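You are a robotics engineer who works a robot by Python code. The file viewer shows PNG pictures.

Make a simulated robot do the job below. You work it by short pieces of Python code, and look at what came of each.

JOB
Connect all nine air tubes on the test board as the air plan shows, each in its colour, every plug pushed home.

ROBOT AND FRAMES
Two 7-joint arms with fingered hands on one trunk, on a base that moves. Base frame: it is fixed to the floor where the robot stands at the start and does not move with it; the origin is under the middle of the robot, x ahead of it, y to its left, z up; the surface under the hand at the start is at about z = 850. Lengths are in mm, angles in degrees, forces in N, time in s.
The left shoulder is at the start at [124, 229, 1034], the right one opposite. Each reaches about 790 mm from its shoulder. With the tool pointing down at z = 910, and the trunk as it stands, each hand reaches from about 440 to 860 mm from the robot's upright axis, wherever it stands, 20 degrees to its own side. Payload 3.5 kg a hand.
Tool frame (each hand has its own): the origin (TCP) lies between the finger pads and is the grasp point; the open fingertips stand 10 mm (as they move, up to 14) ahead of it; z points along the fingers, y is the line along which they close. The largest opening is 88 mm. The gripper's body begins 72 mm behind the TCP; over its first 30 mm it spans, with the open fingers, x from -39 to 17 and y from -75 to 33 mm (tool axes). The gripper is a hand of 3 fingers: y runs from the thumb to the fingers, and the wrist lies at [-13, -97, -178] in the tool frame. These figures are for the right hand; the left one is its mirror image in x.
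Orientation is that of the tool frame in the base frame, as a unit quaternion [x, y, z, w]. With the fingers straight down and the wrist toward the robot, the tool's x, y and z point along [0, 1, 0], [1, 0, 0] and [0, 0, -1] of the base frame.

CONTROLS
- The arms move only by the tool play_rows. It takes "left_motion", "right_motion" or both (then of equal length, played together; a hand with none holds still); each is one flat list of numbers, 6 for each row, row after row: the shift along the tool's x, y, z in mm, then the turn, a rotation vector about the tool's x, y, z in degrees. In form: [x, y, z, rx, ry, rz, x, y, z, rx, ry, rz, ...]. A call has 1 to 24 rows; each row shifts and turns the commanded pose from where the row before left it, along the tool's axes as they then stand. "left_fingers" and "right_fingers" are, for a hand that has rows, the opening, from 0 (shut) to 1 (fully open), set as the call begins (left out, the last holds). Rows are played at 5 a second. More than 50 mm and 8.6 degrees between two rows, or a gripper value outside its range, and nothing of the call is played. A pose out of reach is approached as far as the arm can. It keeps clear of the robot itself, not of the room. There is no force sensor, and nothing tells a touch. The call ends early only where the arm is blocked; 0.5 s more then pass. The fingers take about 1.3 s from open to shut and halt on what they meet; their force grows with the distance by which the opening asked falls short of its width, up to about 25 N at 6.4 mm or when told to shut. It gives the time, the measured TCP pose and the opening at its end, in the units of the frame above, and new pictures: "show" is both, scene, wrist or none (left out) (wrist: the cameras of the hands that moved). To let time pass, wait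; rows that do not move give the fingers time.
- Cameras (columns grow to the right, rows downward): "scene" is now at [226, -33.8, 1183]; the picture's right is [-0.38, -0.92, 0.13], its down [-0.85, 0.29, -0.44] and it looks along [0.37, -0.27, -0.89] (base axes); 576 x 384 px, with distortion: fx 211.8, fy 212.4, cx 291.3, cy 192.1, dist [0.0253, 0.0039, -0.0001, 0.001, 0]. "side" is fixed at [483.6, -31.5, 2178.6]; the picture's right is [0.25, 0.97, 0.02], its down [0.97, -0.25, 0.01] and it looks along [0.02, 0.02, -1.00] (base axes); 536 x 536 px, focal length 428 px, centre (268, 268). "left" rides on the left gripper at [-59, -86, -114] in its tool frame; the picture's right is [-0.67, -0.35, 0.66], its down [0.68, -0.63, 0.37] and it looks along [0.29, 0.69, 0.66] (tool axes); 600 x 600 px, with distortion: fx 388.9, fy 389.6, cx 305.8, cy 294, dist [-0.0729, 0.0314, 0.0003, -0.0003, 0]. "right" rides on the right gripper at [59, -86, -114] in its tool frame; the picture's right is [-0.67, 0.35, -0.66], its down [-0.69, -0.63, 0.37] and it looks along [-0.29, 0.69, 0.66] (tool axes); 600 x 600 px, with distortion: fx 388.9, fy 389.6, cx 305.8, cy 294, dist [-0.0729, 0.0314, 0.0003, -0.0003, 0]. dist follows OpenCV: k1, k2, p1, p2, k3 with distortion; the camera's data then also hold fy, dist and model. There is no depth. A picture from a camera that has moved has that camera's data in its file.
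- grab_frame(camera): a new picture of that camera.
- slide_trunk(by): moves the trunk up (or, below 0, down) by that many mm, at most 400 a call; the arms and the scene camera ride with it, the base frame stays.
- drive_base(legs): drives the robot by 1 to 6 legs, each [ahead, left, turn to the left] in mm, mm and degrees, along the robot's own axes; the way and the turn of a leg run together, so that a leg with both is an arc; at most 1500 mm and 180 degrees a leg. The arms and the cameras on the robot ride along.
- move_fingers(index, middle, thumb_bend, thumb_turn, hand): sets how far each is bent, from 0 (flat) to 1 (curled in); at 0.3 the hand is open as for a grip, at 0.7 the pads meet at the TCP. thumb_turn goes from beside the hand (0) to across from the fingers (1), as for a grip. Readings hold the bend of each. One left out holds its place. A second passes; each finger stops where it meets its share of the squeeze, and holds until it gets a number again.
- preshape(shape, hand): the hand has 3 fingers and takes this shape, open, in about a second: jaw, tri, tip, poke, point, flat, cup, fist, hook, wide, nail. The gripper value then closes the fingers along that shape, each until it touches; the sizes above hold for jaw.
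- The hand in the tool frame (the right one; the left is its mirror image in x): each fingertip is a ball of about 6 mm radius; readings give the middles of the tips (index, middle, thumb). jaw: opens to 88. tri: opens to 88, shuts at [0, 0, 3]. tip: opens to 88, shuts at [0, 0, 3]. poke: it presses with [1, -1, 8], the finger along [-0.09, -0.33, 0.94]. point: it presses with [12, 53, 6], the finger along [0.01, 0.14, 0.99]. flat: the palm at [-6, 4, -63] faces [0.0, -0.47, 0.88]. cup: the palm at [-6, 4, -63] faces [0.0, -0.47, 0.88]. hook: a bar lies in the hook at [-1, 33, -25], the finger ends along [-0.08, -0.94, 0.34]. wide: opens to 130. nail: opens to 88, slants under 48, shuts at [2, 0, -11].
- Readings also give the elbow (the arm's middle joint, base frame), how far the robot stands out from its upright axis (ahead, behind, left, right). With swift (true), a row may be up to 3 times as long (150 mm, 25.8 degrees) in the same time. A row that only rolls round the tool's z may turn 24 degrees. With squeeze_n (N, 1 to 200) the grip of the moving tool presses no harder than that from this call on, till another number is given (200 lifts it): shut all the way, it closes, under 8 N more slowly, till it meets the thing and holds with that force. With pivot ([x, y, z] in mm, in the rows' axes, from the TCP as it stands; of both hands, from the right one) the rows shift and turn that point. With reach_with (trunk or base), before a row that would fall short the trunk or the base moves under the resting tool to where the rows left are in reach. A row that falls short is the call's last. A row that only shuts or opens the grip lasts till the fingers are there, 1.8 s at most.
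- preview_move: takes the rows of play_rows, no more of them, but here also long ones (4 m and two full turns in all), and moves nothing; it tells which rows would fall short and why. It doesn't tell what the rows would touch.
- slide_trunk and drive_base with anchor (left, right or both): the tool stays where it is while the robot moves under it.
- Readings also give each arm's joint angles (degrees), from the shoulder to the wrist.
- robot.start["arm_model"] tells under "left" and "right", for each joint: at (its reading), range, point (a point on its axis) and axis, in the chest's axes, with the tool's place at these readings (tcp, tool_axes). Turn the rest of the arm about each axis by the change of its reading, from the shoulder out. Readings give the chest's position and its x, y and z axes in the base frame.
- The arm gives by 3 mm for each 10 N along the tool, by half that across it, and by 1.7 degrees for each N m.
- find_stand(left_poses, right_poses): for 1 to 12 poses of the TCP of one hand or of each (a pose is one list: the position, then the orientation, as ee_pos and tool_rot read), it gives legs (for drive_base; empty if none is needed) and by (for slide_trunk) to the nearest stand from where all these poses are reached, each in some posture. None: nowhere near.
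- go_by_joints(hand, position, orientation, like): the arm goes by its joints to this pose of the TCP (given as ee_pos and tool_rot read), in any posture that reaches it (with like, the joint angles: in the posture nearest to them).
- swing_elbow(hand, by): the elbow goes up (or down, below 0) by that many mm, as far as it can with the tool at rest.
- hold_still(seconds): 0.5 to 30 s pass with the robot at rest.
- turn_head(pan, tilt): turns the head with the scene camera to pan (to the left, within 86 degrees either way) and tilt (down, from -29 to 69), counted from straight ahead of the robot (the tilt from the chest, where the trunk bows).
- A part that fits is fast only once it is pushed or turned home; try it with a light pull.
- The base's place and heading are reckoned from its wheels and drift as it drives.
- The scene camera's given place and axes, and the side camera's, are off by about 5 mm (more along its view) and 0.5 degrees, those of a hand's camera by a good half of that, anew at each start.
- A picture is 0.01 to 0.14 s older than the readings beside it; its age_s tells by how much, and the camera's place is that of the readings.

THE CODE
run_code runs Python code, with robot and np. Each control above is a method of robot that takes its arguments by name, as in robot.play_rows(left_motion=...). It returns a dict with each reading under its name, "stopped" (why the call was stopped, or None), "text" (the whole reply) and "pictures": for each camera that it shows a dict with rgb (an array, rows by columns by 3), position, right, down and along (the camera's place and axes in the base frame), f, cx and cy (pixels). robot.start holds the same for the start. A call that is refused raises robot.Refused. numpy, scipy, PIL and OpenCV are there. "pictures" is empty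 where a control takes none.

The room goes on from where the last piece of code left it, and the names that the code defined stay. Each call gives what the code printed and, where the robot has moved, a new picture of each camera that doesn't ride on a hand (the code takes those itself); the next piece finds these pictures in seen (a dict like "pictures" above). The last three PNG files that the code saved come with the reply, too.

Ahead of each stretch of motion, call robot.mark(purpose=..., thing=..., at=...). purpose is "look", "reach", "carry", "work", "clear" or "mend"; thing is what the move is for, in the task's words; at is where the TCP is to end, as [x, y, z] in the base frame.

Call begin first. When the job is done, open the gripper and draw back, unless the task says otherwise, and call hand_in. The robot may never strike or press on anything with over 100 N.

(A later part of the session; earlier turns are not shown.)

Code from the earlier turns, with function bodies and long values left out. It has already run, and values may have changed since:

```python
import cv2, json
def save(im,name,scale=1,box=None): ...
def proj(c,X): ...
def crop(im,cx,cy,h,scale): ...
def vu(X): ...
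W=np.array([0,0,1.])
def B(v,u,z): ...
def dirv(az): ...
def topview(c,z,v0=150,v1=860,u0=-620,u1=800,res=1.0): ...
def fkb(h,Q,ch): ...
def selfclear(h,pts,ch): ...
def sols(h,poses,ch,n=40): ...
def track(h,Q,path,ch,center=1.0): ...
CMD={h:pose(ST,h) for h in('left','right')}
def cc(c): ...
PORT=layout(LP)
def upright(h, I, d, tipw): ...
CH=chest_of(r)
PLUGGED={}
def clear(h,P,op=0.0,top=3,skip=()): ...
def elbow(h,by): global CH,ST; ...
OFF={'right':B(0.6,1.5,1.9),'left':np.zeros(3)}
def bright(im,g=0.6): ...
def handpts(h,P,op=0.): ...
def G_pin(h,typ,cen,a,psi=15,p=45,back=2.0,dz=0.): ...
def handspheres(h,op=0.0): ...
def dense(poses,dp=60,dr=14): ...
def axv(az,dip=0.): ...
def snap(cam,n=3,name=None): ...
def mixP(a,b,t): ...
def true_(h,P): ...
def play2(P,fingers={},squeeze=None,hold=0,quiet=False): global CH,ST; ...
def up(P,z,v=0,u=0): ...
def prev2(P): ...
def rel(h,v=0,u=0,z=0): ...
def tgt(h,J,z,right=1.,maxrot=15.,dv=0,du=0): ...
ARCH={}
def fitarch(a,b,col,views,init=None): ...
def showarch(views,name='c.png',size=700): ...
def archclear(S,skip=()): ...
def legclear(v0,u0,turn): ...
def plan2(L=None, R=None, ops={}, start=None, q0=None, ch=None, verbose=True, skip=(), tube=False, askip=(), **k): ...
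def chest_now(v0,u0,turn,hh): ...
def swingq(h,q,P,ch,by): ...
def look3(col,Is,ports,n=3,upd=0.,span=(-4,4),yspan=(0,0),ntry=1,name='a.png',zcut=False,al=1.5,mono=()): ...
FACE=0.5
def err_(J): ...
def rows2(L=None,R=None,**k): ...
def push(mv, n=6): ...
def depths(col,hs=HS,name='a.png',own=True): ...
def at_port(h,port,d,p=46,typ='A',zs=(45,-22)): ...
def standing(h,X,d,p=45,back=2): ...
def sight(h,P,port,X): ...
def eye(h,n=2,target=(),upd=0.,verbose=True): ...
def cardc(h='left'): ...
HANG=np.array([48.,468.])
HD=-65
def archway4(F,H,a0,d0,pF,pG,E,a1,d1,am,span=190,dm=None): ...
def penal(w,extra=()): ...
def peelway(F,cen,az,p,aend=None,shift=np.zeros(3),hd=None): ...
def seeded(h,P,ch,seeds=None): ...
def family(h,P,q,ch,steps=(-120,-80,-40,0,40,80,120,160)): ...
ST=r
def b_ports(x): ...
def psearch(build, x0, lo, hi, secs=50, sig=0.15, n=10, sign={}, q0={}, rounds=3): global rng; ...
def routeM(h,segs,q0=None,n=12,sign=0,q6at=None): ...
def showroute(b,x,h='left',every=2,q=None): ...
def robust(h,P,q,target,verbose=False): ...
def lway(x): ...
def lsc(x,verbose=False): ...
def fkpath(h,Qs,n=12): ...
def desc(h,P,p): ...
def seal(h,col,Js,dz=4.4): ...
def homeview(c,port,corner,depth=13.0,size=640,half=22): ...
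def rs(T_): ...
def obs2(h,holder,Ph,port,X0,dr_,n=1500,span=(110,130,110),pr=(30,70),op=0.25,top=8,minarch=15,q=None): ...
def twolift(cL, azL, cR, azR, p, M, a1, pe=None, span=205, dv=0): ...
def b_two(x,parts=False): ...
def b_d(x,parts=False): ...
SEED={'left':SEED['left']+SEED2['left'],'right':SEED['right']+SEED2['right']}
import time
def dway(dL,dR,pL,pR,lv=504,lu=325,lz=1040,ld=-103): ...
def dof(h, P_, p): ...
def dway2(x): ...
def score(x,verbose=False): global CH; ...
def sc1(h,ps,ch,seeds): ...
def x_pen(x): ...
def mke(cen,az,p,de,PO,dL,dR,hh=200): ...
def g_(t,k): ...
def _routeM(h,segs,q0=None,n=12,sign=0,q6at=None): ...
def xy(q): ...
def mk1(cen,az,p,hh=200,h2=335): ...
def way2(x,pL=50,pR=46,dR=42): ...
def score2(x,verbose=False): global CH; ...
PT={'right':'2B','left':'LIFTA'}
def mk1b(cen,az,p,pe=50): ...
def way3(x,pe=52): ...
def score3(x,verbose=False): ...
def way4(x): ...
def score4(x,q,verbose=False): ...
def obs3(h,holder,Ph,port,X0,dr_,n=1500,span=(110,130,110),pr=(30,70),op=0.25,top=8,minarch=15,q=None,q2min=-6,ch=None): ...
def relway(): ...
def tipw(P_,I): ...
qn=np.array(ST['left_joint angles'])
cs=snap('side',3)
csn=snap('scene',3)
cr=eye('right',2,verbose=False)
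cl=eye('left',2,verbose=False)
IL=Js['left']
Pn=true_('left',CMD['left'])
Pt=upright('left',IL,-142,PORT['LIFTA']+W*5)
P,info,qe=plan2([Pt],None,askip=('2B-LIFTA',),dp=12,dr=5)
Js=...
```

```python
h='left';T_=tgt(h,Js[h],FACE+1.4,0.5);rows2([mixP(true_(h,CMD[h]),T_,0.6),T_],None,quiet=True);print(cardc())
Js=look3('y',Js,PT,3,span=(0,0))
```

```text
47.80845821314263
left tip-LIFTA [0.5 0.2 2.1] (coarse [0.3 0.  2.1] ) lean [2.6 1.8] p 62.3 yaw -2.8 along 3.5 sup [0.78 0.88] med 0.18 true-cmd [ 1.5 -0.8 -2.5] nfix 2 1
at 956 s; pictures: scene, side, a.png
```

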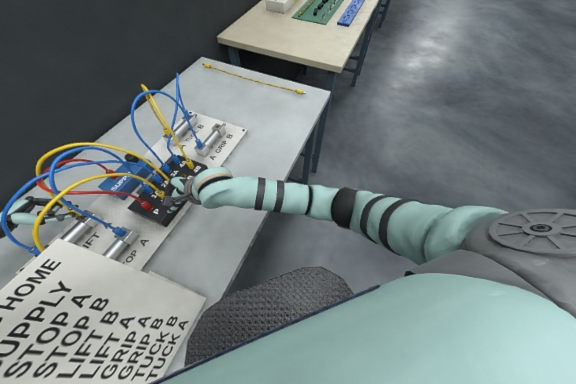

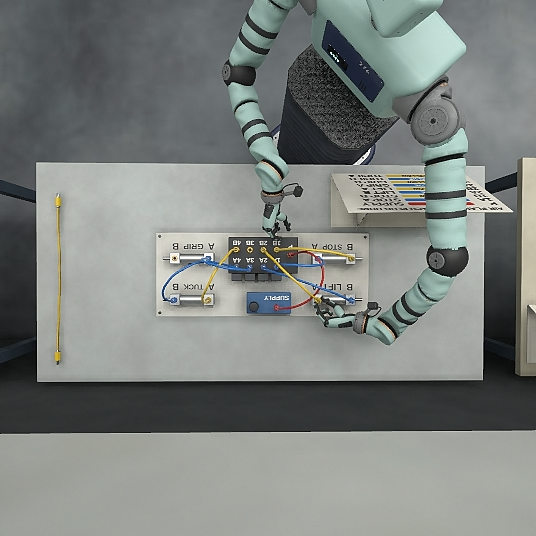

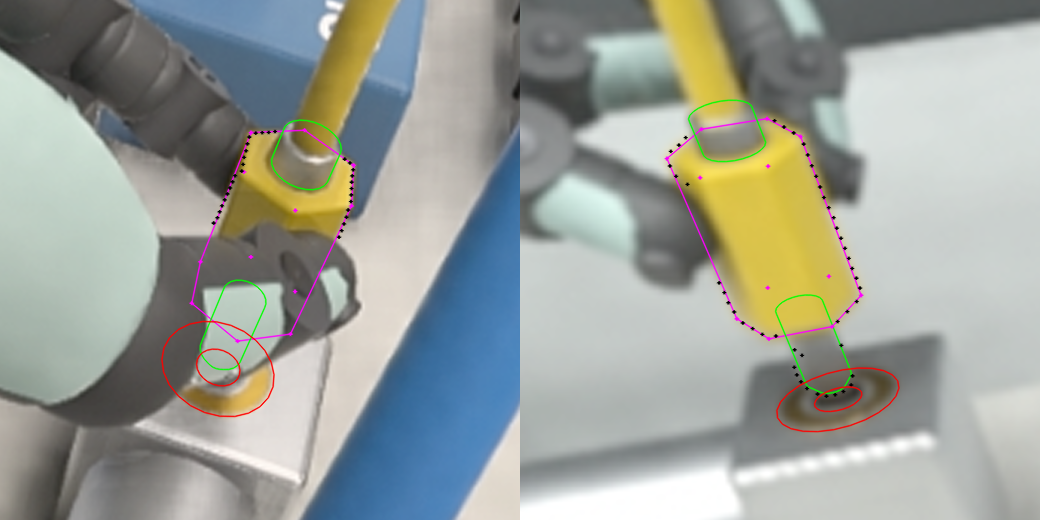

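```python
rows2([tgt(h,Js[h],FACE+x,0.) for x in(0.8,-0.4,-1.9)],None,quiet=True)
Js=look3('y',Js,PT,3,span=(0,0),zcut=True);print(err_(Js[h]),ST['left_fingertips'])
```

```text
left tip-LIFTA [-0.   0.5 -1.1] (coarse [-0.4  0.4 -1.2] ) lean [2.6 0.9] p 61.8 yaw -2.1 along 3.2 sup [0.77 0.87] med 0.16 true-cmd [ 1.4  0.  -2.5] nfix 1 1
(array([-0. ,  0.5]), np.float64(-1.6), np.float64(2.7610078354473946)) [[0.5, 12.1, 3.4], [7.3, -2.5, -49.2], [-0.8, -10.4, 2.2]]
at 957 s; pictures: scene, side, a.png
```

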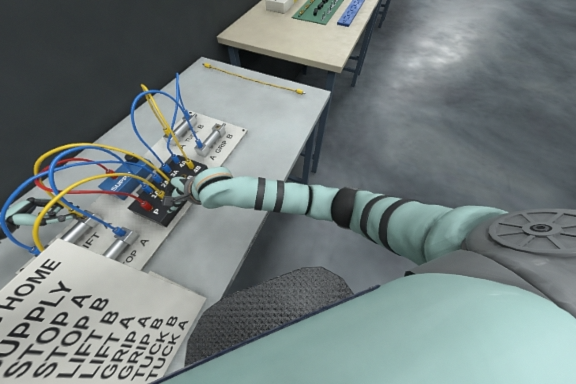

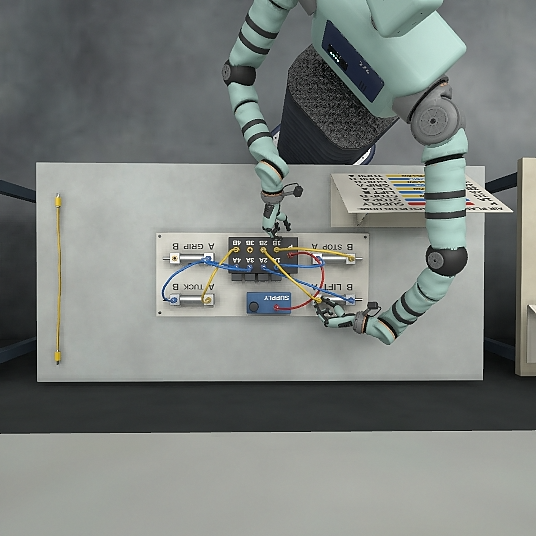

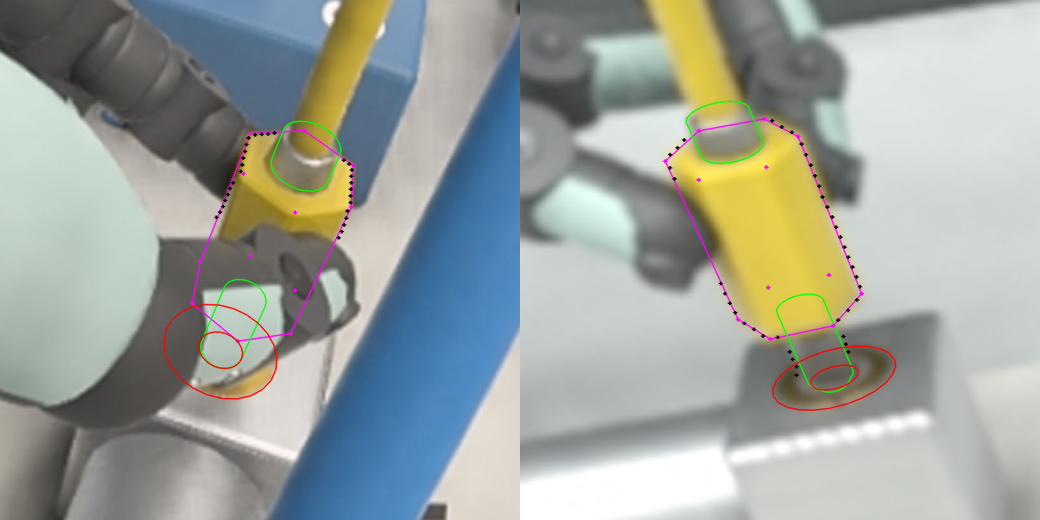

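```python
rows2([rel(h,0.5,0.1,-2.3),rel(h,1.1,0.2,-4.6)],None,quiet=True)
Js=look3('y',Js,PT,3,span=(0,0),zcut=True);print(err_(Js[h]),ST['left_fingertips'],cardc())
```

```text
left tip-LIFTA [ 0.5 -0.5 -3.7] (coarse [ 0.  -0.9 -3.7] ) lean [1.9 0.5] p 61.1 yaw -2.0 along 2.8 sup [0.74 0.9 ] med 0.25 true-cmd [ 1.   0.3 -0.9] nfix 1 1
(array([ 0.5, -0.5]), np.float64(-4.2), np.float64(1.9732758524482181)) [[0.7, 12.1, 4.0], [7.6, -2.0, -48.8], [-2.0, -9.6, 2.1]] 42.58540839044903
at 957 s; pictures: scene, side, a.png
```

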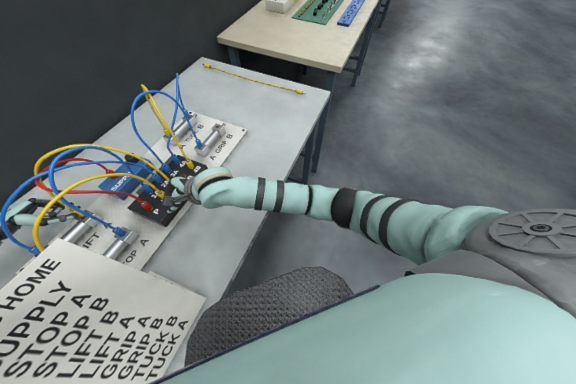

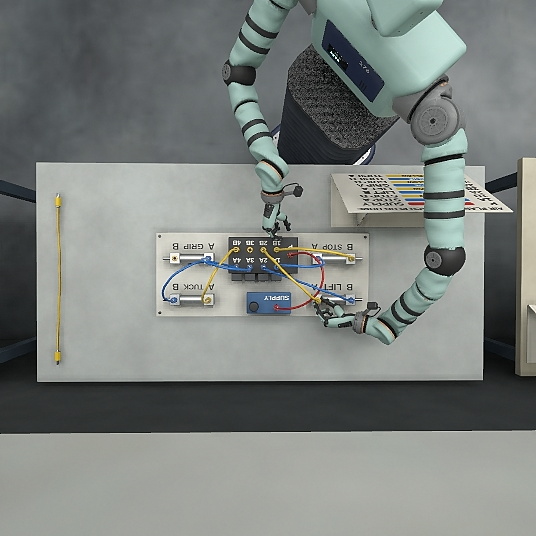

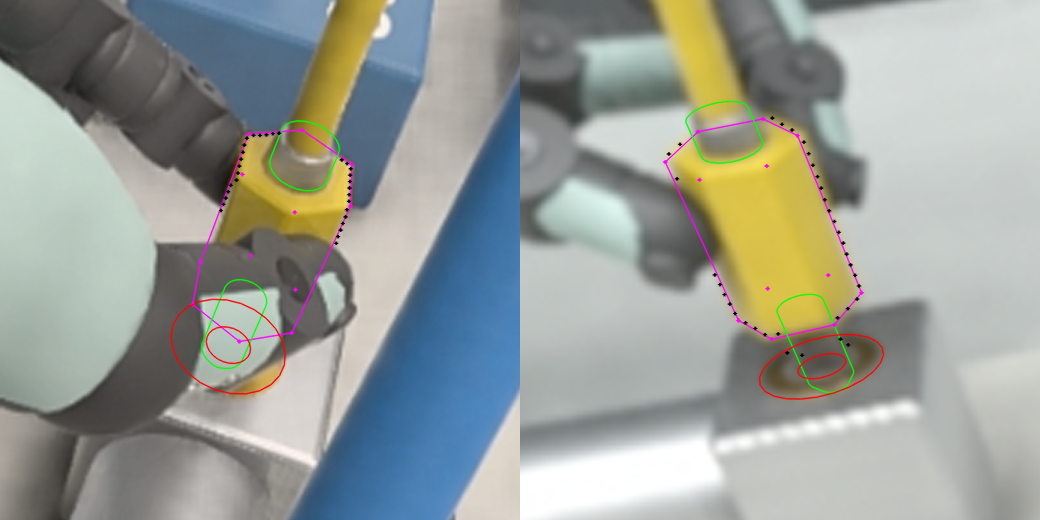

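```python
push({'left':(0.7,0.2,19)});print(ST['left_fingertips'],cardc())
D_=depths('y',('left',));print(D_)
```

```text
left vu [591.5 279.  908.3] meas-cmd(vu) [1.  0.6 5.1] rot [-0.5 -0.5  0. ] w 6.7 q [  59   66 -110   47   14   78   95] elbow [ 467.7  500.4 1172.9] t 959.0 stopped: None
[[-0.4, 11.8, 3.5], [7.6, -2.0, -48.8], [-5.5, -8.8, 2.2]] 28.079535693410477
LIFTA depth 12.5 lean [-0.   1.9] sup 0.76 med 0.34 [28, 34]
    left true-cmd [1.5 0.2 4.4] nfix 0 0
{'left': np.float64(12.506062812062623)}
at 959 s; pictures: scene, side, a.png
```

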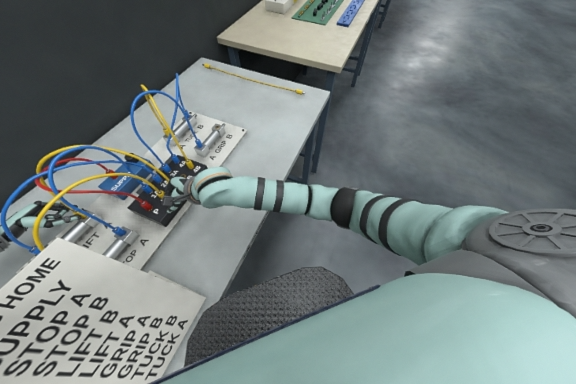

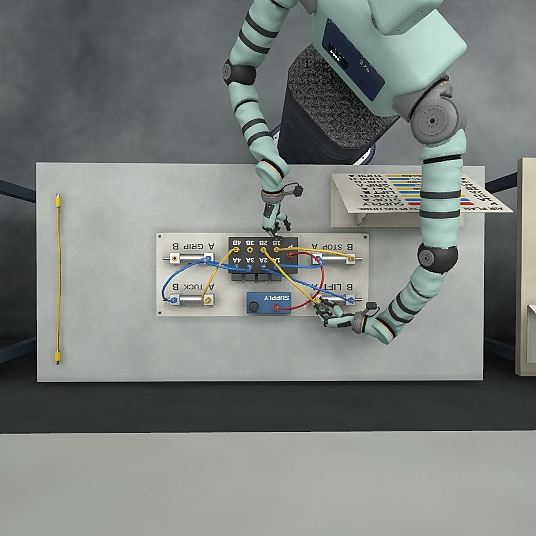

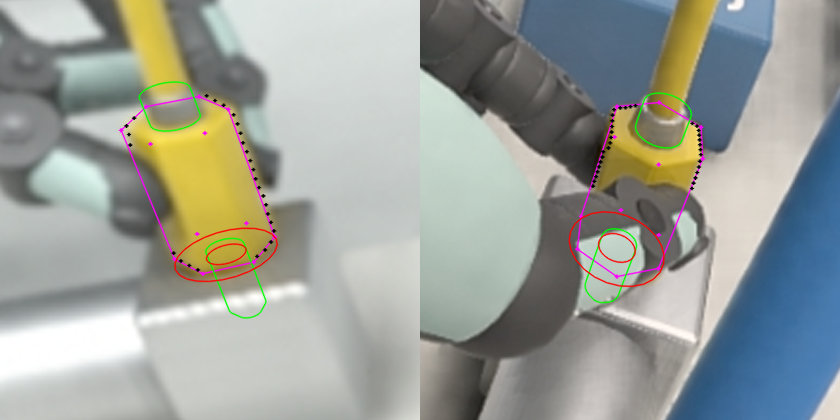

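```python
c1=eye('right',5,verbose=False)
rows2([rel(h,0,0,z) for z in(4.5,9,13)],None);print(ST['left_fingertips'])
c2=eye('right',5,verbose=False);D_=depths('y',('left',),'b.png');print(D_)
q=proj(cc(c1),PORT['LIFTA']+W*12)
save(np.hstack([cv2.resize(bright(crop(c_,q[0],q[1],30,10),0.9),(600,600)) for c_ in(c1,c2)]),'a.png')
```

```text
left vu [591.  279.2 913.1] meas-cmd(vu) [ 0.4  0.7 -3.1] rot [-0.1  0.1 -0.3] w 5.9 q [  60   68 -111   51   14   75   96] elbow [ 467.5  509.6 1182. ] t 960.1 stopped: None
[[-0.4, 11.8, 3.5], [7.6, -2.0, -48.8], [-2.3, -9.5, 1.3]]
LIFTA depth 13.0 lean [-0.8  1. ] sup 0.82 med 0.25 [32, 31]
    left true-cmd [ 1.6  0.7 -4.8] nfix 1 0
{'left': np.float64(12.980997703456296)}
at 960 s; pictures: scene, side, b.png, a.png
```

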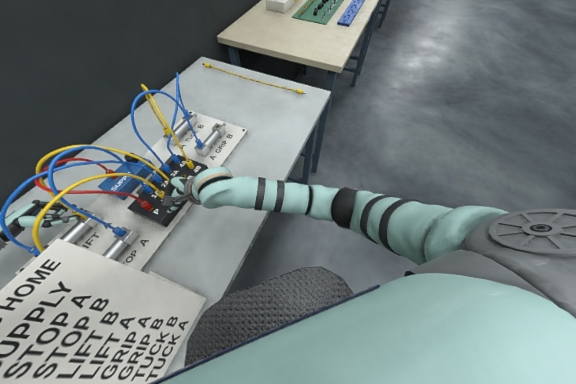

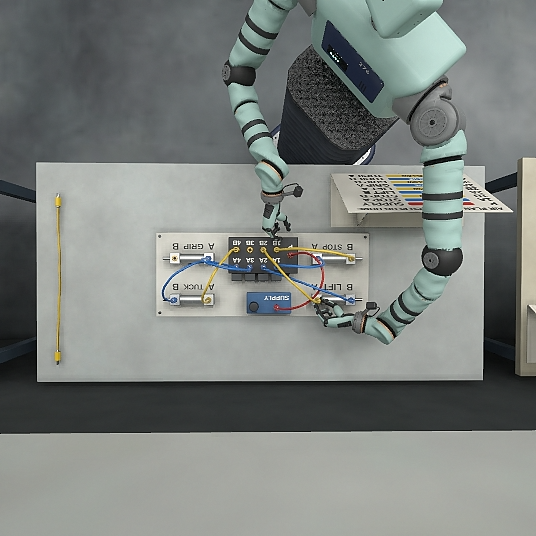

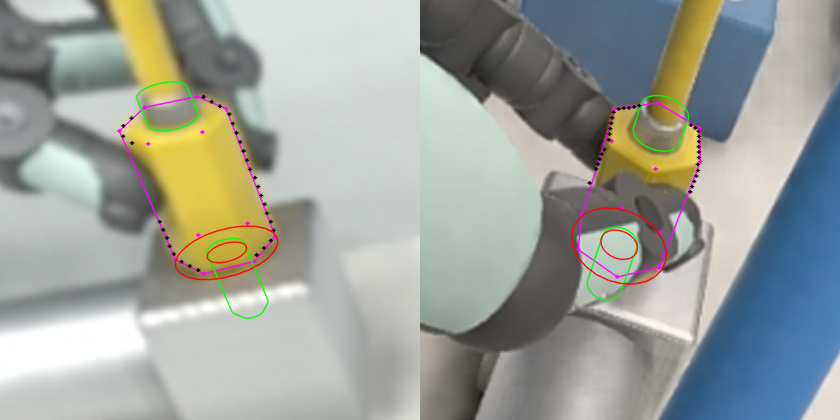

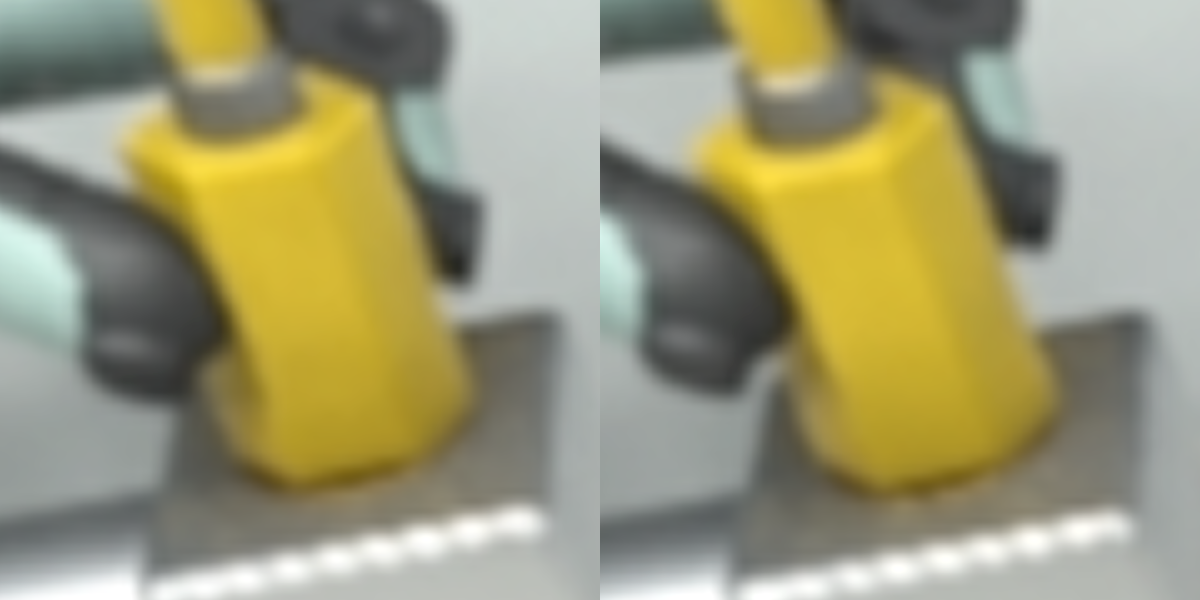

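```python
PLUGGED['LIFTA']='y'
cs=snap('side',3);csn=snap('scene',3);cr=eye('right',2,verbose=False);cl=eye('left',2,verbose=False)
A_=ARCH['2B-LIFTA'];fitarch('2B','LIFTA','y',[cs,csn,cr,cl],init=A_['X'])
for k_ in('2A-LIFTB','P-SUP','1A-STOPA'): A_=ARCH[k_];old=A_['X'].copy();fitarch(A_['a'],A_['b'],A_['col'],[cs,csn,cr,cl],init=old);print('   moved',np.linalg.norm(ARCH[k_]['X']-old,axis=1).max().round())
showarch([cs,csn],'a.png')
for k_ in('4B-TUCKA','3A-GRIPA','4A-TUCKB'): print(k_,np.array([vu(x) for x in ARCH[k_]['X'][::3]]).round().astype(int).tolist())
for p in(42,52):
  for dL in(-50,-40,-30,-20,-10,0,10,20):
    G_=at_port('left','3B',dL,p,zs=(-14,))[0];print(p,dL,[(round(a[0]),a[1][:2]) for a in [archclear(handpts('left',at_port('left','3B',dL,p,zs=(z,))[0],0.15)) for z in(100,45,-14)]],[c_ for c_ in clear('left',G_,0.23,6) if 'manifold' not in c_[0]][:2])
for dR in(20,40,55,70,85,100):
    G_=at_port('right','GRIPB',dR,50,zs=(-14,))[0];print(dR,[(round(a[0]),a[1][:2]) for a in [archclear(handpts('right',at_port('right','GRIPB',dR,50,zs=(z,))[0],0.15)) for z in(150,100,45,-14)]],clear('right',G_,0.25,2))
```

```text
2B LIFTA cost 281 apex [ 529.   182.6 1090.5]
2A LIFTB cost 219 apex [ 543.6  250.5 1067.6]
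   moved 10.0
P SUP cost 367 apex [ 513.   265.5 1064.6]
   moved 7.0
1A STOPA cost 322 apex [ 485.9  208.8 1110.1]
   moved 7.0
4B-TUCKA [[438, 30, 928], [439, 29, 961], [443, 26, 997], [448, 21, 1031], [456, 15, 1058], [468, 6, 1080], [485, -5, 1096], [505, -18, 1104], [526, -30, 1103], [546, -40, 1092], [562, -48, 1075], [574, -52, 1052], [582, -54, 1022], [587, -54, 986], [588, -54, 948]]
3A-GRIPA [[490, 70, 928], [491, 71, 958], [492, 72, 990], [494, 72, 1022], [495, 68, 1053], [495, 57, 1080], [493, 38, 1101], [490, 15, 1112], [485, -10, 1110], [479, -32, 1096], [475, -48, 1073], [472, -55, 1044], [470, -57, 1012], [467, -56, 979], [465, -54, 946]]
4A-TUCKB [[490, 30, 928], [490, 22, 956], [490, 5, 983], [485, -14, 1008], [479, -34, 1029], [476, -54, 1048], [480, -75, 1065], [490, -96, 1077], [505, -117, 1082], [523, -136, 1078], [542, -150, 1067], [558, -158, 1047], [572, -160, 1019], [582, -159, 984], [588, -157, 947]]
42 -50 [(27, '2B'), (7, '2B'), (-5, '2B')] [('middle/plug2B', -6.7), ('index/plug2B', 0.6)]
42 -40 [(28, '2B'), (9, '2B'), (-2, '2B')] [('middle/plug2B', -0.9), ('index/plug2B', 0.3)]
42 -30 [(30, '2B'), (12, '2B'), (2, '2B')] [('index/plug2B', 0.3), ('middle/plug2B', 5.0)]
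42 -20 [(29, '4B'), (15, '2B'), (5, '2B')] [('index/plug2B', 0.8), ('middle/plug2B', 10.8)]
42 -10 [(27, '4B'), (17, '2B'), (10, '2B')] [('index/plug2B', 1.8), ('thumb/plug4B', 7.4)]
42 0 [(26, '4B'), (17, '4B'), (13, '2B')] [('thumb/plug4B', 4.5), ('index/plug2B', 4.5)]
42 10 [(24, '4B'), (14, '4B'), (9, '4B')] [('thumb/plug4B', -1.0), ('index/plug2B', 7.9)]
42 20 [(20, '4B'), (8, '4B'), (2, '4B')] [('thumb/plug4B', -6.1), ('index/plug2B', 10.3)]
52 -50 [(24, '2B'), (5, '2B'), (-7, '2B')] [('middle/plug2B', -4.9), ('index/plug2B', -3.7)]
52 -40 [(27, '2B'), (8, '2B'), (-2, '2B')] [('index/plug2B', -3.7), ('middle/plug2B', 1.1)]
52 -30 [(29, '2B'), (13, '2B'), (2, '2B')] [('index/plug2B', -3.7), ('middle/plug2B', 7.0)]
52 -20 [(29, '4B'), (16, '2B'), (7, '2B')] [('index/plug2B', -0.5), ('thumb/plug4B', 11.4)]
52 -10 [(28, '4B'), (18, '2B'), (11, '2B')] [('index/plug2B', 2.0), ('thumb/plug4B', 8.4)]
52 0 [(27, '4B'), (18, '4B'), (15, '2B')] [('thumb/plug4B', 4.9), ('index/plug2B', 6.0)]
52 10 [(24, '4B'), (15, '4B'), (10, '4B')] [('thumb/plug4B', 1.6), ('index/plug2B', 8.4)]
52 20 [(21, '4B'), (10, '4B'), (5, '4B')] [('thumb/plug4B', -4.3), ('index/plug2B', 10.3)]
20 [(44, '4A'), (66, '4A'), (75, '4A'), (69, '3A')] [('index/grip', 9.1), ('thumb/grip', 9.5)]
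40 [(48, '4A'), (71, '4A'), (82, '3A'), (85, '3A')] [('index/grip', 9.1), ('thumb/grip', 9.5)]
55 [(45, '4A'), (67, '4A'), (85, '3A'), (88, '3A')] [('index/grip', 9.1), ('thumb/grip', 9.5)]
70 [(42, '4A'), (62, '4A'), (89, '3A'), (91, '3A')] [('index/grip', 9.3), ('thumb/grip', 9.6)]
85 [(38, '4A'), (54, '4A'), (79, '4A'), (94, '3A')] [('index/grip', 9.5), ('thumb/grip', 9.7)]
100 [(36, '4A'), (47, '4A'), (67, '4A'), (85, '4A')] [('index/grip', 9.4), ('thumb/grip', 9.7)]
at 960 s; pictures: a.png
```

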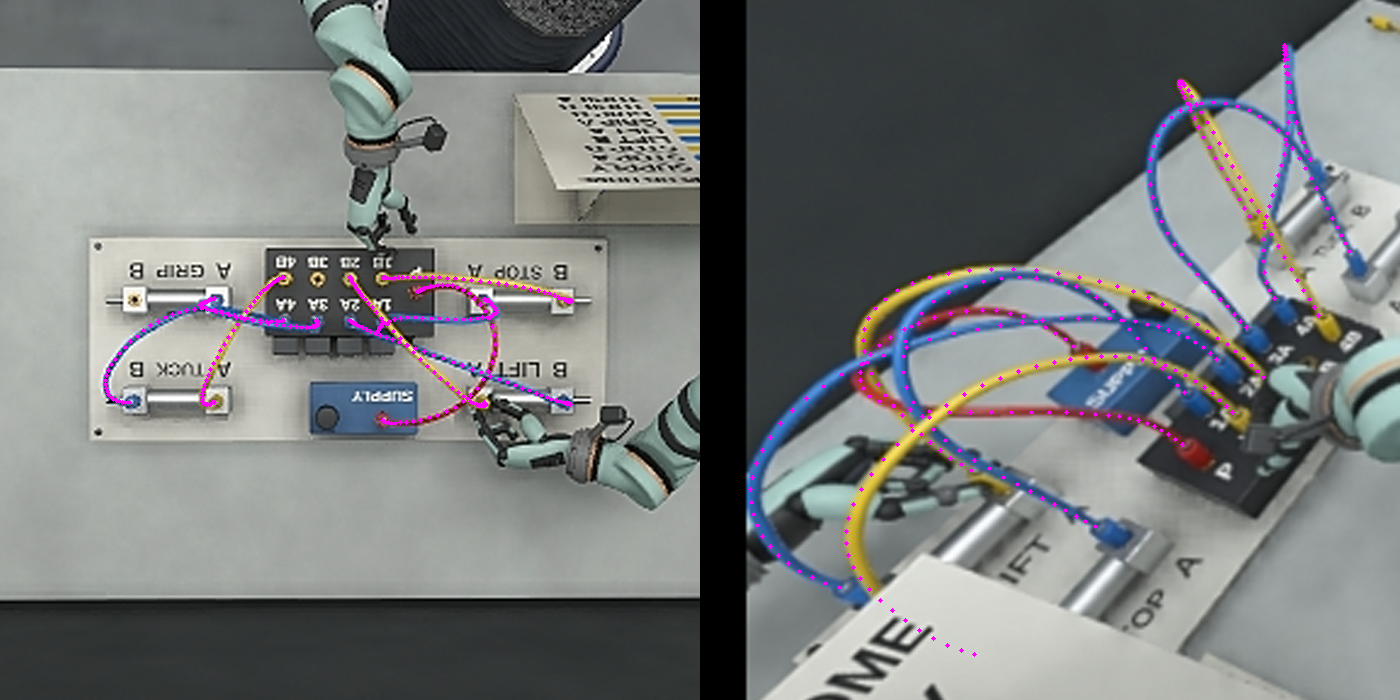

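```python
save(topview(cs,858,v0=200,v1=860,u0=-640,u1=-380,res=0.7),'a.png')
cenf=B(766,-521,858.5);G0=G_pin('right','A',cenf,axv(0),10,48)
SRp=[[62,85,-115,63,75,-53,65],[57,82,-101,68,66,-69,70],[70,33,-91,72,61,-96,80],[60,50,-90,50,70,-70,80]]
SLf=[[60,30,-65,90,50,-60,120],[80,19,-46,94,64,-89,130],[70,33,-91,72,61,-96,80],[60,40,-80,100,30,-90,140]];SRf=[[60,30,-65,90,50,-60,120],[70,60,-60,110,80,-60,100],[55,39,-62,95,40,-38,113]]
for t in(0,10,20,30):
    row=[]
    for u0 in(-60,-110,-160,-210):
        st_=(-46,u0,t,200);lc=legclear(*st_[:3]);ch=chest_now(*st_)
        r_=routeM('right',[(st_,[up(G0,45),G0]+peelway('right',cenf,0,48,-15,B(-170,30,0),-50))],q0=seeded('right',up(G0,45),ch,SRp))
        L_=sc1('left',at_port('left','3B',-2,46),ch,SLf);R_=sc1('right',at_port('right','GRIPB',55,58),ch,SRf)
        row.append((u0,lc,round(min(r_['det'][:8])),int(np.argmin(r_['det'][:8])),'L',L_[0],'R',R_[0]))
    print(t,row)
```

```text
0 [(-60, 110, -1694, 4, 'L', -19, 'R', 28), (-110, 60, -1510, 4, 'L', -3, 'R', 30), (-160, 10, -1376, 4, 'L', 11, 'R', 28), (-210, -40, -1300, 4, 'L', 13, 'R', 20)]
10 [(-60, 185, -1405, 4, 'L', -18, 'R', 20), (-110, 135, -1159, 4, 'L', -6, 'R', 23), (-160, 85, -1356, 4, 'L', 8, 'R', 27), (-210, 35, -1514, 4, 'L', 12, 'R', 26)]
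20 [(-60, 242, -1107, 4, 'L', -20, 'R', 13), (-110, 192, -1290, 4, 'L', -9, 'R', 15), (-160, 142, -1495, 4, 'L', 2, 'R', 19), (-210, 93, -1673, 4, 'L', 11, 'R', 23)]
30 [(-60, 243, -1096, 4, 'L', -27, 'R', 8), (-110, 215, -1342, 4, 'L', -16, 'R', 9), (-160, 170, -1568, 4, 'L', -5, 'R', 12), (-210, 125, -1770, 4, 'L', 7, 'R', 17)]
at 960 s; pictures: a.png
```

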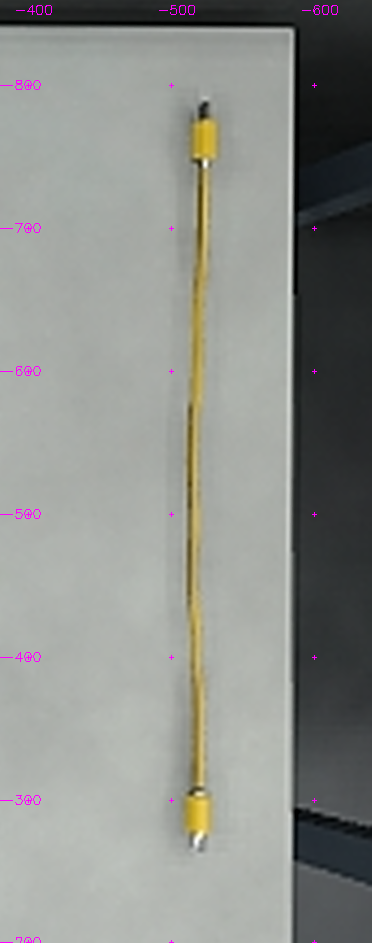

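```python
cenF={'far':(B(764,-522,858.5),-1),'near':(B(292,-519,858.5),180)};t0=time.time()
for nm,(cen_,az) in cenF.items():
  for hnd in('right','left'):
    G0=G_pin(hnd,'A',cen_,axv(az),10,48);out=[]
    for st_ in[(-46,-131,21,200),(-46,-210,20,200),(-46,-270,35,200),(-46,-100,0,200),(-46,0,-15,200),(-46,100,-30,200),(-150,-50,-20,200),(-46,-130,40,200),(-46,-200,20,100),(-200,-350,0,200)]:
        if legclear(*st_[:3])<20: continue
        ch=chest_now(*st_);S=sols(hnd,[G0],ch,12)[0]
        if S: out.append((st_,round(S[0][1]),S[0][0].round().astype(int).tolist()))
    print(nm,hnd);[print('    ',o) for o in out]
print(time.time()-t0)
```

```text
far right
     ((-46, -200, 20, 100), 24, [78, 42, 110, 26, 122, 87, 3])
far left
near right
     ((-46, -131, 21, 200), 42, [59, 88, -105, 102, -122, 100, -92])
     ((-46, -210, 20, 200), 37, [55, 80, -92, 106, -127, 113, -86])
     ((-46, -270, 35, 200), 28, [29, 89, -72, 116, -123, 108, -74])
     ((-46, -100, 0, 200), 28, [79, 60, -119, 82, -118, 104, -105])
     ((-46, 0, -15, 200), 34, [62, 42, -74, 47, 103, -130, 123])
     ((-46, -130, 40, 200), 31, [17, 106, -84, 110, 114, -77, 141])
     ((-46, -200, 20, 100), 19, [42, 101, -59, 125, -132, 131, -97])
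near left
1.9024479389190674
at 960 s; pictures: none, as the robot has not moved
```

```python
def sc2(h,ps,ch,seeds):
    Q=seeded(h,ps[0],ch,seeds);T=track(h,Q,dense(ps),ch);H=T['hist'][1:]
    D=np.array([T['mg'],T['card']/1.5,30-10*T['err'],155-np.abs(H[:,:,5]).max(0),(H[:,:,1].min(0)+10)*1.6,T['self']/1.5+5,np.abs(H[-3:,:,5]).min(0)+3,(T['ez']-925)/2]);s=D.min(0);i=int(s.argmax());return round(s[i]),int(D[:,i].argmin()),T['Q'][i].round().astype(int).tolist()
out=[]
for v0 in(-46,-110):
 for hh in(200,120):
  for t in(0,10,20,30):
    for u0 in(-110,-160,-210,-260):
        st_=(v0,u0,t,hh);lc=legclear(*st_[:3]);ch=chest_now(*st_)
        if lc<30: continue
        L_=sc2('left',at_port('left','3B',-2,46),ch,SLf);R_=sc2('right',at_port('right','GRIPB',50,58),ch,SRf);out.append((min(L_[0],R_[0]),st_,lc,L_,R_))
out.sort(key=lambda o:-o[0])
for o in out[:12]: print(o)
print([o for o in out if o[1][:4] in((-46,-160,20,200),(-46,-210,20,200),(-46,-210,30,200))])
```

```text
(12, (-46, -210, 10, 200), 35, (12, 7, [19, 10, -26, 102, -3, -103, 154]), (13, 0, [21, 15, -44, 101, -10, -76, 153]))
(11, (-46, -160, 20, 200), 142, (11, 0, [28, 0, -36, 89, -6, -102, 157]), (13, 0, [7, 25, -33, 114, -9, -75, 151]))
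(11, (-110, -110, 0, 200), 60, (11, 0, [24, -1, -20, 90, -13, -105, 158]), (24, 7, [28, 17, -37, 90, -2, -55, 135]))
(11, (-110, -160, 10, 200), 85, (11, 0, [31, 2, -27, 83, -6, -100, 158]), (18, 7, [22, 17, -33, 95, -6, -63, 141]))
(11, (-110, -210, 10, 200), 35, (11, 0, [30, 10, -26, 86, -1, -98, 156]), (19, 7, [26, 11, -35, 89, -10, -65, 144]))
(11, (-110, -260, 30, 200), 97, (11, 0, [52, 4, -45, 60, 8, -81, 157]), (12, 0, [16, 18, -27, 100, -11, -78, 154]))
(10, (-46, -160, 10, 200), 85, (10, 7, [19, 3, -29, 99, -8, -105, 156]), (13, 0, [17, 22, -41, 107, -7, -73, 151]))
(10, (-46, -210, 20, 200), 93, (11, 0, [28, 7, -34, 92, -1, -99, 155]), (10, 7, [12, 19, -36, 109, -12, -79, 153]))
(10, (-46, -260, 20, 200), 43, (12, 0, [29, 14, -33, 93, 4, -96, 154]), (10, 7, [17, 12, -39, 101, -14, -81, 155]))
(10, (-110, -210, 20, 200), 99, (10, 0, [40, 5, -35, 74, 1, -93, 158]), (14, 7, [18, 17, -29, 98, -10, -70, 146]))
(10, (-110, -260, 20, 200), 50, (10, 0, [41, 12, -36, 75, 6, -89, 156]), (16, 7, [23, 10, -31, 91, -13, -71, 148]))
(9, (-46, -210, 30, 200), 125, (11, 0, [37, 2, -43, 81, 2, -95, 156]), (9, 7, [2, 20, -28, 116, -14, -80, 153]))
[(11, (-46, -160, 20, 200), 142, (11, 0, [28, 0, -36, 89, -6, -102, 157]), (13, 0, [7, 25, -33, 114, -9, -75, 151])), (10, (-46, -210, 20, 200), 93, (11, 0, [28, 7, -34, 92, -1, -99, 155]), (10, 7, [12, 19, -36, 109, -12, -79, 153])), (9, (-46, -210, 30, 200), 125, (11, 0, [37, 2, -43, 81, 2, -95, 156]), (9, 7, [2, 20, -28, 116, -14, -80, 153]))]
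at 960 s; pictures: none, as the robot has not moved
```

```python
out=[]
for v0 in(-46,-100):
  for t in(20,30,40,50):
    for u0 in(-210,-260,-310,-360,-410):
        st_=(v0,u0,t,200);lc=legclear(*st_[:3]);ch=chest_now(*st_)
        if lc<30: continue
        L_=sc2('left',at_port('left','3B',-3,46),ch,SLf);R_=max((sc2('right',at_port('right','GRIPB',dR,58),ch,SRf),dR) for dR in(75,95));out.append((min(L_[0],R_[0][0]),st_,lc,L_,R_))
out.sort(key=lambda o:-o[0])
for o in out[:12]: print(o)
st_=out[0][1];family('left',at_port('left','3B',-3,46)[1],out[0][3][2],chest_now(*st_),(-30,0,40,80,120))
```

```text
(20, (-100, -360, 40, 200), 40, (20, 4, [66, 3, -59, 36, 16, -55, 150]), ((30, 2, [23, 46, -38, 96, 12, -34, 130]), 95))
(18, (-46, -310, 40, 200), 56, (18, 0, [49, 7, -49, 68, 10, -76, 150]), ((24, 0, [9, 47, -30, 110, 9, -38, 129]), 95))
(16, (-46, -360, 50, 200), 33, (16, 4, [64, 0, -61, 44, 16, -57, 147]), ((22, 0, [3, 46, -23, 112, 5, -43, 134]), 95))
(16, (-100, -310, 30, 200), 46, (16, 0, [51, 11, -45, 63, 10, -76, 153]), ((30, 2, [29, 43, -42, 92, 21, -28, 117]), 95))
(16, (-100, -310, 40, 200), 85, (16, 4, [63, 0, -57, 43, 14, -64, 154]), ((30, 2, [16, 51, -32, 101, 13, -30, 127]), 95))
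(14, (-46, -260, 40, 200), 97, (14, 0, [48, 2, -50, 70, 8, -82, 154]), ((20, 0, [1, 53, -26, 114, 8, -32, 129]), 95))
(13, (-46, -310, 30, 200), 31, (13, 0, [41, 16, -43, 81, 11, -84, 152]), ((30, 2, [22, 41, -40, 103, 14, -36, 123]), 95))
(12, (-46, -210, 20, 200), 93, (12, 0, [28, 8, -35, 92, 0, -99, 155]), ((28, 6, [24, 49, -45, 103, 23, -25, 112]), 95))
(12, (-46, -260, 20, 200), 43, (12, 0, [29, 15, -34, 93, 5, -95, 153]), ((30, 2, [29, 42, -47, 99, 21, -30, 115]), 95))
(12, (-46, -310, 50, 200), 68, (12, 4, [61, -2, -61, 51, 14, -66, 152]), ((17, 0, [-6, 51, -19, 117, 3, -38, 135]), 95))
(12, (-100, -260, 30, 200), 94, (12, 0, [50, 6, -45, 64, 8, -82, 156]), ((30, 2, [15, 35, -29, 103, 5, -51, 134]), 75))
(11, (-46, -210, 30, 200), 125, (11, 0, [37, 3, -43, 82, 3, -94, 156]), ((24, 0, [10, 56, -34, 110, 14, -25, 122]), 95))
    -30 [ 58  -7 -22  36 -12 -51 131] elbow z 1072 card 294
    0 [ 66   3 -59  36  16 -55 150] elbow z 1098 card 291
    40 [ 77   6 -92  36  39 -51 165] elbow z 1138 card 294
    80 [ 79   5 -99  36  43 -50 168] elbow z 1146 card 294
    120 [ 79   5 -99  36  43 -50 168] elbow z 1146 card 294
at 960 s; pictures: none, as the robot has not moved
```

```python
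cenf=B(292,-519,858.5)
SEED['right']=[[30,100,-88,108,110,-85,140],[55,85,-100,100,105,-105,132],[40,70,-60,100,105,-100,135]];SEED['left']=[[80,19,-46,94,64,-89,130],[60,30,-65,90,50,-60,120],[50,15,-40,90,20,-90,150]];Q3MAX={'left':-99,'right':20}
def mkf(cen,az,p,de,dL=-6,pe=56):
    G0=G_pin('right','A',cen,axv(az),10,p)
    def b(x,parts=False):
        v0,u0,t,hh,sv,su,ae,hv,hu,hz,a0,am,ev_,eu,ez,a1,dd,vb,ub,tb,dR=x;S_=(v0,u0,t,hh);SB=(vb,ub,tb,hh);H=B(hv,hu,hz);E=B(ev_,eu,ez);d0=a0-de;d1=a1-de+dd
        w=archway4('right',H,a0,d0,(p+17,pe),46,E,a1,d1,am,span=205,dm=am-de+dd/2);gr=standing('left',H,d0,46);pre=(gr[0]-dirv(d0)*75+W*5,gr[1])
        top=G_pin('right','A',H+dirv(a0)*HANG[0]+W*HANG[1],axv(a0,HD),0,p+17,2,0);pw=peelway('right',cen,az,p,ae,B(sv,su,0),-50);pw=pw[:2]+peelway('right',cen,az,p+7,ae,B(sv,su,0),-52)[2:4]+peelway('right',cen,az,p+12,ae,B(sv,su,0),-55)[4:]
        m1=mixP(pw[-1],top,0.4);m1=(m1[0]+W*0.35*(top[0][2]-pw[-1][0][2]),m1[1])
        col=np.array([H+W*z for z in range(-30,260,20)])
        pen=penal({'right':w['right'],'left':[pre,gr]+w['left']},[archclear((col,np.full(len(col),8.)))[0]/2,clear('left',gr,0.3,1)[0][1]/2])
        f={'left':[standing('left',PORT['3B']+B(-25,0,120),dL-10,46)]+at_port('left','3B',dL,46),'right':[standing('right',PORT['GRIPB']+B(-35,0,120),dR,pe)]+at_port('right','GRIPB',dR,pe)}
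        pen=min(pen,32)-0.012*(abs(ub-u0)+abs(vb-v0))-0.05*abs(tb-t)-0.15*max(0,abs(dd)-25)
        if parts: return dict(S=S_,SB=SB,H=H,pw=pw,top=top,pre=pre,gr=gr,w=w,G0=G0,a0=a0,d0=d0,f=f,E=E,a1=a1,d1=d1,am=am,m1=m1)
        return {'right':[(S_,[up(G0,45),G0]+pw+[m1,top]+w['right']),(SB,f['right'])],'left':[(S_,[pre,gr]+w['left']),(SB,f['left'])]},pen
    return b
b_f=mkf(cenf,180,48,0)
#   v0,  u0,  t, hh,  sv, su, ae, hv,  hu,  hz,  a0, am, ev, eu,  ez, a1,dd, vb,  ub,tb,dR
x0=[-50,-200,30,200,150,0,-110,380,-230,1010,-40,-48,360,-80,1020,-62,20,-50,-290,38,85]
lo=[-130,-330,10,150,40,-80,-170,300,-380,975,-80,-85,280,-250,980,-90,-10,-110,-350,25,65]
hi=[-46,-100,48,260,230,120,-70,480,-60,1100,-10,-20,410,70,1100,-40,60,-46,-200,48,100]
bf_=psearch(b_f,x0,lo,hi,52,0.15)
```

```text
1 tries; score -1047 [-57, -125, 24, 212, 108, -13, -113, 419, -259, 989, -30, -34, 390, -153, 1066, -68, 49, -49, -279, 28, 65] pen 26 (mg,ez,card,self,err,q2,q6,arch)
   right [4, 84, 301, 57, -941, 83, -5, 146, 91, -78] [42, 95, -84, 105, 124, -110, 152] -> [45, 46, -78, 107, 140, 88, -36]
   left [4, 32, 157, 13, -678, -21, 26, 91, 80, 124] [43, -19, -69, 87, 15, -116, 168] -> [31, 5, -29, 81, -4, -77, 136]
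at 960 s; pictures: none, as the robot has not moved
```

```python
def trace(h,st_,poses,q,every=2,cen_=1.):
    ch=chest_now(*st_);pp=dense(poses);q=seeded(h,pp[0],ch,[q])[0];T=track(h,q,pp,ch,cen_)
    for p_,q_ in list(zip(pp,T['hist'][1:,0]))[::every]: pts=fkb(h,q_[None],ch)[2];print('  ',vu(p_[0]).round(),q_.round().astype(int),'ez %.0f self %.0f'%(pts[0,3,2],selfclear(h,pts,ch)[0]))
    print('   err',T['err'].round(),'mg',T['mg'].round());return T['Q'][0]
G0=G_pin('right','A',cenf,axv(180),10,48)
for st_ in((-48,-131,21,200),(-48,-131,40,200),(-48,-60,40,200)):
  for sh,ae in((B(150,0,0),-110),(B(60,-60,0),-110)):
    print(st_,vu(sh),ae);trace('right',st_,[G0]+peelway('right',cenf,180,48,ae,sh,-50),[40,95,-90,105,110,-90,140],3)
```

```text
(-48, -131, 21, 200) [149.9   0.    0. ] -110
   [ 295. -519.  860.] [  48   89  -91  102  120 -106  153] ez 1233 self 291
   [ 341. -519.  960.] [  75   84 -112   92  150 -137  160] ez 1269 self 291
   [ 401. -519. 1112.] [ 107   75 -143   83  160 -152  139] ez 1345 self 253
   [ 433. -518. 1229.] [ 117   69 -143   74  160 -160  118] ez 1380 self 227
   [ 441. -516. 1325.] [ 142   83 -143  101  121 -160   92] ez 1426 self 232
   err [104.] mg [4.]
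(-48, -131, 21, 200) [ 60. -60.   0.] -110
   [ 295. -519.  860.] [  48   89  -91  102  120 -106  153] ez 1233 self 291
   [ 314. -537.  960.] [  71   89 -109   98  146 -136  161] ez 1273 self 298
   [ 338. -561. 1112.] [ 108   88 -143   95  160 -160  150] ez 1343 self 280
   [ 350. -573. 1229.] [ 116   81 -143   83  160 -160  123] ez 1367 self 258
   [ 353. -575. 1325.] [   7  143  -14  126  130 -158  104] ez 1467 self 187
   err [157.] mg [4.]
(-48, -131, 40, 200) [149.9   0.    0. ] -110
   [ 295. -519.  860.] [ 28 106 -95 110 114 -76 141] ez 1288 self 320
   [ 341. -519.  960.] [  35  109  -87  103  139 -118  147] ez 1306 self 316
   [ 401. -519. 1112.] [  98  103 -143   86  160 -160  145] ez 1320 self 308
   [ 433. -518. 1229.] [  92   86 -143   47  160 -160  102] ez 1304 self 288
   [ 441. -516. 1325.] [  21  143  -38  121  134 -160  107] ez 1459 self 220
   err [144.] mg [4.]
(-48, -131, 40, 200) [ 60. -60.   0.] -110
   [ 295. -519.  860.] [ 28 106 -95 110 114 -76 141] ez 1288 self 320
   [ 314. -537.  960.] [  31  112  -88  107  134 -111  144] ez 1320 self 313
   [ 338. -561. 1112.] [  36  123  -81  107  160 -160  151] ez 1366 self 294
   [ 350. -573. 1229.] [  -1  143  -50  114  146 -145  117] ez 1455 self 223
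   [ 353. -575. 1325.] [  41  143  -66  128  121 -160  104] ez 1434 self 234
   err [122.] mg [4.]
(-48, -60, 40, 200) [149.9   0.    0. ] -110
   [ 295. -519.  860.] [ 21 107 -97 101 114 -67 125] ez 1292 self 320
   [ 341. -519.  960.] [  26  111  -87   95  133 -108  131] ez 1312 self 315
   [ 401. -519. 1112.] [ -12  116  -36   85  160 -160  138] ez 1341 self 304
   [ 433. -518. 1229.] [ -24  138  -32   90  142 -138  100] ez 1420 self 242
   [ 441. -516. 1325.] [  39  143  -59  119  105 -145   84] ez 1439 self 232
   err [11.] mg [4.]
(-48, -60, 40, 200) [ 60. -60.   0.] -110
   [ 295. -519.  860.] [ 21 107 -97 101 114 -67 125] ez 1292 self 320
   [ 314. -537.  960.] [  23  113  -89   98  129 -100  127] ez 1324 self 312
   [ 338. -561. 1112.] [  17  123  -75   96  144 -139  124] ez 1370 self 292
   [ 350. -573. 1229.] [   9  140  -66  108  128 -134  102] ez 1443 self 239
   [ 353. -575. 1325.] [  69  143  -84  124  118 -160  105] ez 1380 self 253
   err [135.] mg [4.]
at 960 s; pictures: none, as the robot has not moved
```

```python
def peel2(cen,az,p,azs,shift,dips=(0,-12,-27,-43,-52),dps=(0,3,7,10,13)):
    return [G_pin('right','A',cen+W*hgt+shift*f,axv(az+a_,dp_),ps,p+dq,2,0) for (hgt,ps,f),a_,dp_,dq in zip(((22,7,0.02),(100,2,0.15),(210,0,0.45),(340,0,0.8),(500,0,1)),[0]+list(azs),dips,dps)]
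out=[];t0=time.time()
for t in(25,40,55):
  for u0 in(-60,20,100,180):
    st_=(-46,u0,t,200);ch=chest_now(*st_);Q=seeded('right',G0,ch,[[21,107,-97,101,114,-67,125],[50,90,-95,70,105,-80,110],[30,90,-70,70,100,-80,110]]);o=[]
    for azs in((0,3,14,70),(8,20,45,90),(15,40,70,110)):
        r_=routeM('right',[(st_,[up(G0,45),G0]+peel2(cenf,180,48,azs,B(140,0,0)))],q0=Q);d_=r_['det'][:8];o.append((min(d_),int(np.argmin(d_))))
    print(t,u0,legclear(*st_[:3]),o,r_['Q0'],r_['Q'])
```

```text
25 -60 255 [(-708, 4), (-491, 4), (-5, 6)] [35, 97, -87, 97, 115, -95, 137] [124, 143, -89, 136, 68, -101, 9]
25 20 188 [(-352, 4), (-4, 6), (-416, 4)] [30, 98, -89, 85, 114, -86, 120] [133, 143, -94, 124, 65, -93, -8]
25 100 108 [(-4, 6), (4, 0), (-566, 4)] [15, 95, -77, 67, 115, -82, 102] [108, 143, -82, 108, 68, -69, -18]
25 180 28 [(14, 0), (4, 0), (-477, 4)] [13, 83, -75, 34, 121, -81, 78] [139, 143, -91, 87, 69, -70, -48]
40 -60 222 [(-5, 6), (-934, 4), (-1015, 4)] [8, 107, -84, 101, 114, -68, 126] [124, 143, -76, 140, 88, -136, 21]
40 20 152 [(-287, 4), (-692, 4), (-1836, 4)] [15, 105, -101, 87, 121, -58, 106] [49, 143, -79, 131, 52, -99, 65]
40 100 95 [(-353, 4), (-822, 4), (-937, 4)] [18, 97, -119, 66, 142, -50, 80] [-8, 143, -118, 102, -18, -90, 168]
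40 180 44 [(-911, 4), (-391, 4), (-371, 4)] [-9, 81, -94, 28, 160, -65, 61] [-6, 143, -116, 88, -28, -67, 168]
55 -60 227 [(-1116, 4), (-2374, 4), (-1539, 4)] [-4, 106, -99, 99, 123, -39, 107] [-43, 143, -101, 140, 21, -118, 168]
55 20 221 [(-1273, 4), (-997, 4), (-845, 4)] [8, 97, -127, 82, 157, -31, 70] [-33, 143, -116, 123, 0, -92, 168]
55 100 156 [(-64, 4), (-328, 4), (-471, 4)] [-34, 88, -83, 59, 160, -45, 63] [-7, 143, -136, 103, -17, -78, 168]
55 180 90 [(-1555, 4), (-215, 4), (-437, 4)] [-38, 62, -62, 7, 160, -72, 53] [8, 143, -143, 88, -29, -59, 168]
at 960 s; pictures: none, as the robot has not moved
```

```python
SEED['right']=[[30,98,-89,85,114,-86,120],[50,70,-80,70,105,-110,120],[15,90,-75,55,115,-85,95]];Q3MAX={'left':-99,'right':-99}
def b_pk(x,parts=False):
    v0,u0,t,hh,sv,su,a1_,a2_,a3_,a4_,dp,p=x;S_=(v0,u0,t,hh);G0=G_pin('right','A',cenf,axv(180),10,p);azs=np.cumsum([a1_,a2_,a3_,a4_])
    pw=peel2(cenf,180,p,azs,B(sv,su,0),dips=(0,-12+dp*.5,-27+dp,-43+dp,-52+dp*.5))
    pen=34-0.2*a1_-0.1*a2_-0.5*dp-0.1*max(0,80-azs[-1])
    if parts: return dict(S=S_,G0=G0,pw=pw)
    return {'right':[(S_,[up(G0,45),G0]+pw)]},pen
x0=[-46,100,10,220,120,0,8,12,25,45,2,46];lo=[-120,-150,-25,150,0,-30,0,0,0,0,0,42];hi=[-46,260,35,300,240,150,25,40,50,70,14,52]
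bp_=psearch(b_pk,x0,lo,hi,50,0.18);showroute(b_pk,bp_[2],'right',2,q=bp_[1]['right']['Q0'])
```

```text
1 tries; score 36 [-46, 109, 13, 251, 240, -30, 1, 14, 35, 55, 0, 52] pen 32 (mg,ez,card,self,err,q2,q6,arch)
   right [30, 139, 291, 187, 30, 119, 34, 163, 50, 178] [37, 81, -84, 56, 109, -93, 105] -> [76, 111, -79, 82, 48, -47, 5]
   [ 295. -519.  906.] [ 36  81 -83  56 109 -94 105] ez 1245 card 519
   [ 300. -520.  883.] [ 35  76 -81  51 105 -93 107] ez 1220 card 519
   [ 332. -524.  960.] [  44   74  -82   44  107 -114  107] ez 1234 card 518
   [ 380. -529. 1033.] [  53   71  -82   38   99 -121   96] ez 1249 card 516
   [ 431. -534. 1112.] [  62   73  -84   43   86 -120   81] ez 1281 card 515
   [ 486. -540. 1198.] [  70   81  -85   57   67 -109   60] ez 1323 card 515
   [ 509. -543. 1278.] [ 74  99 -83  80  51 -85  39] ez 1369 card 515
   [ 531. -545. 1358.] [ 77 111 -79  82  48 -47   5] ez 1392 card 515
at 960 s; pictures: none, as the robot has not moved
```

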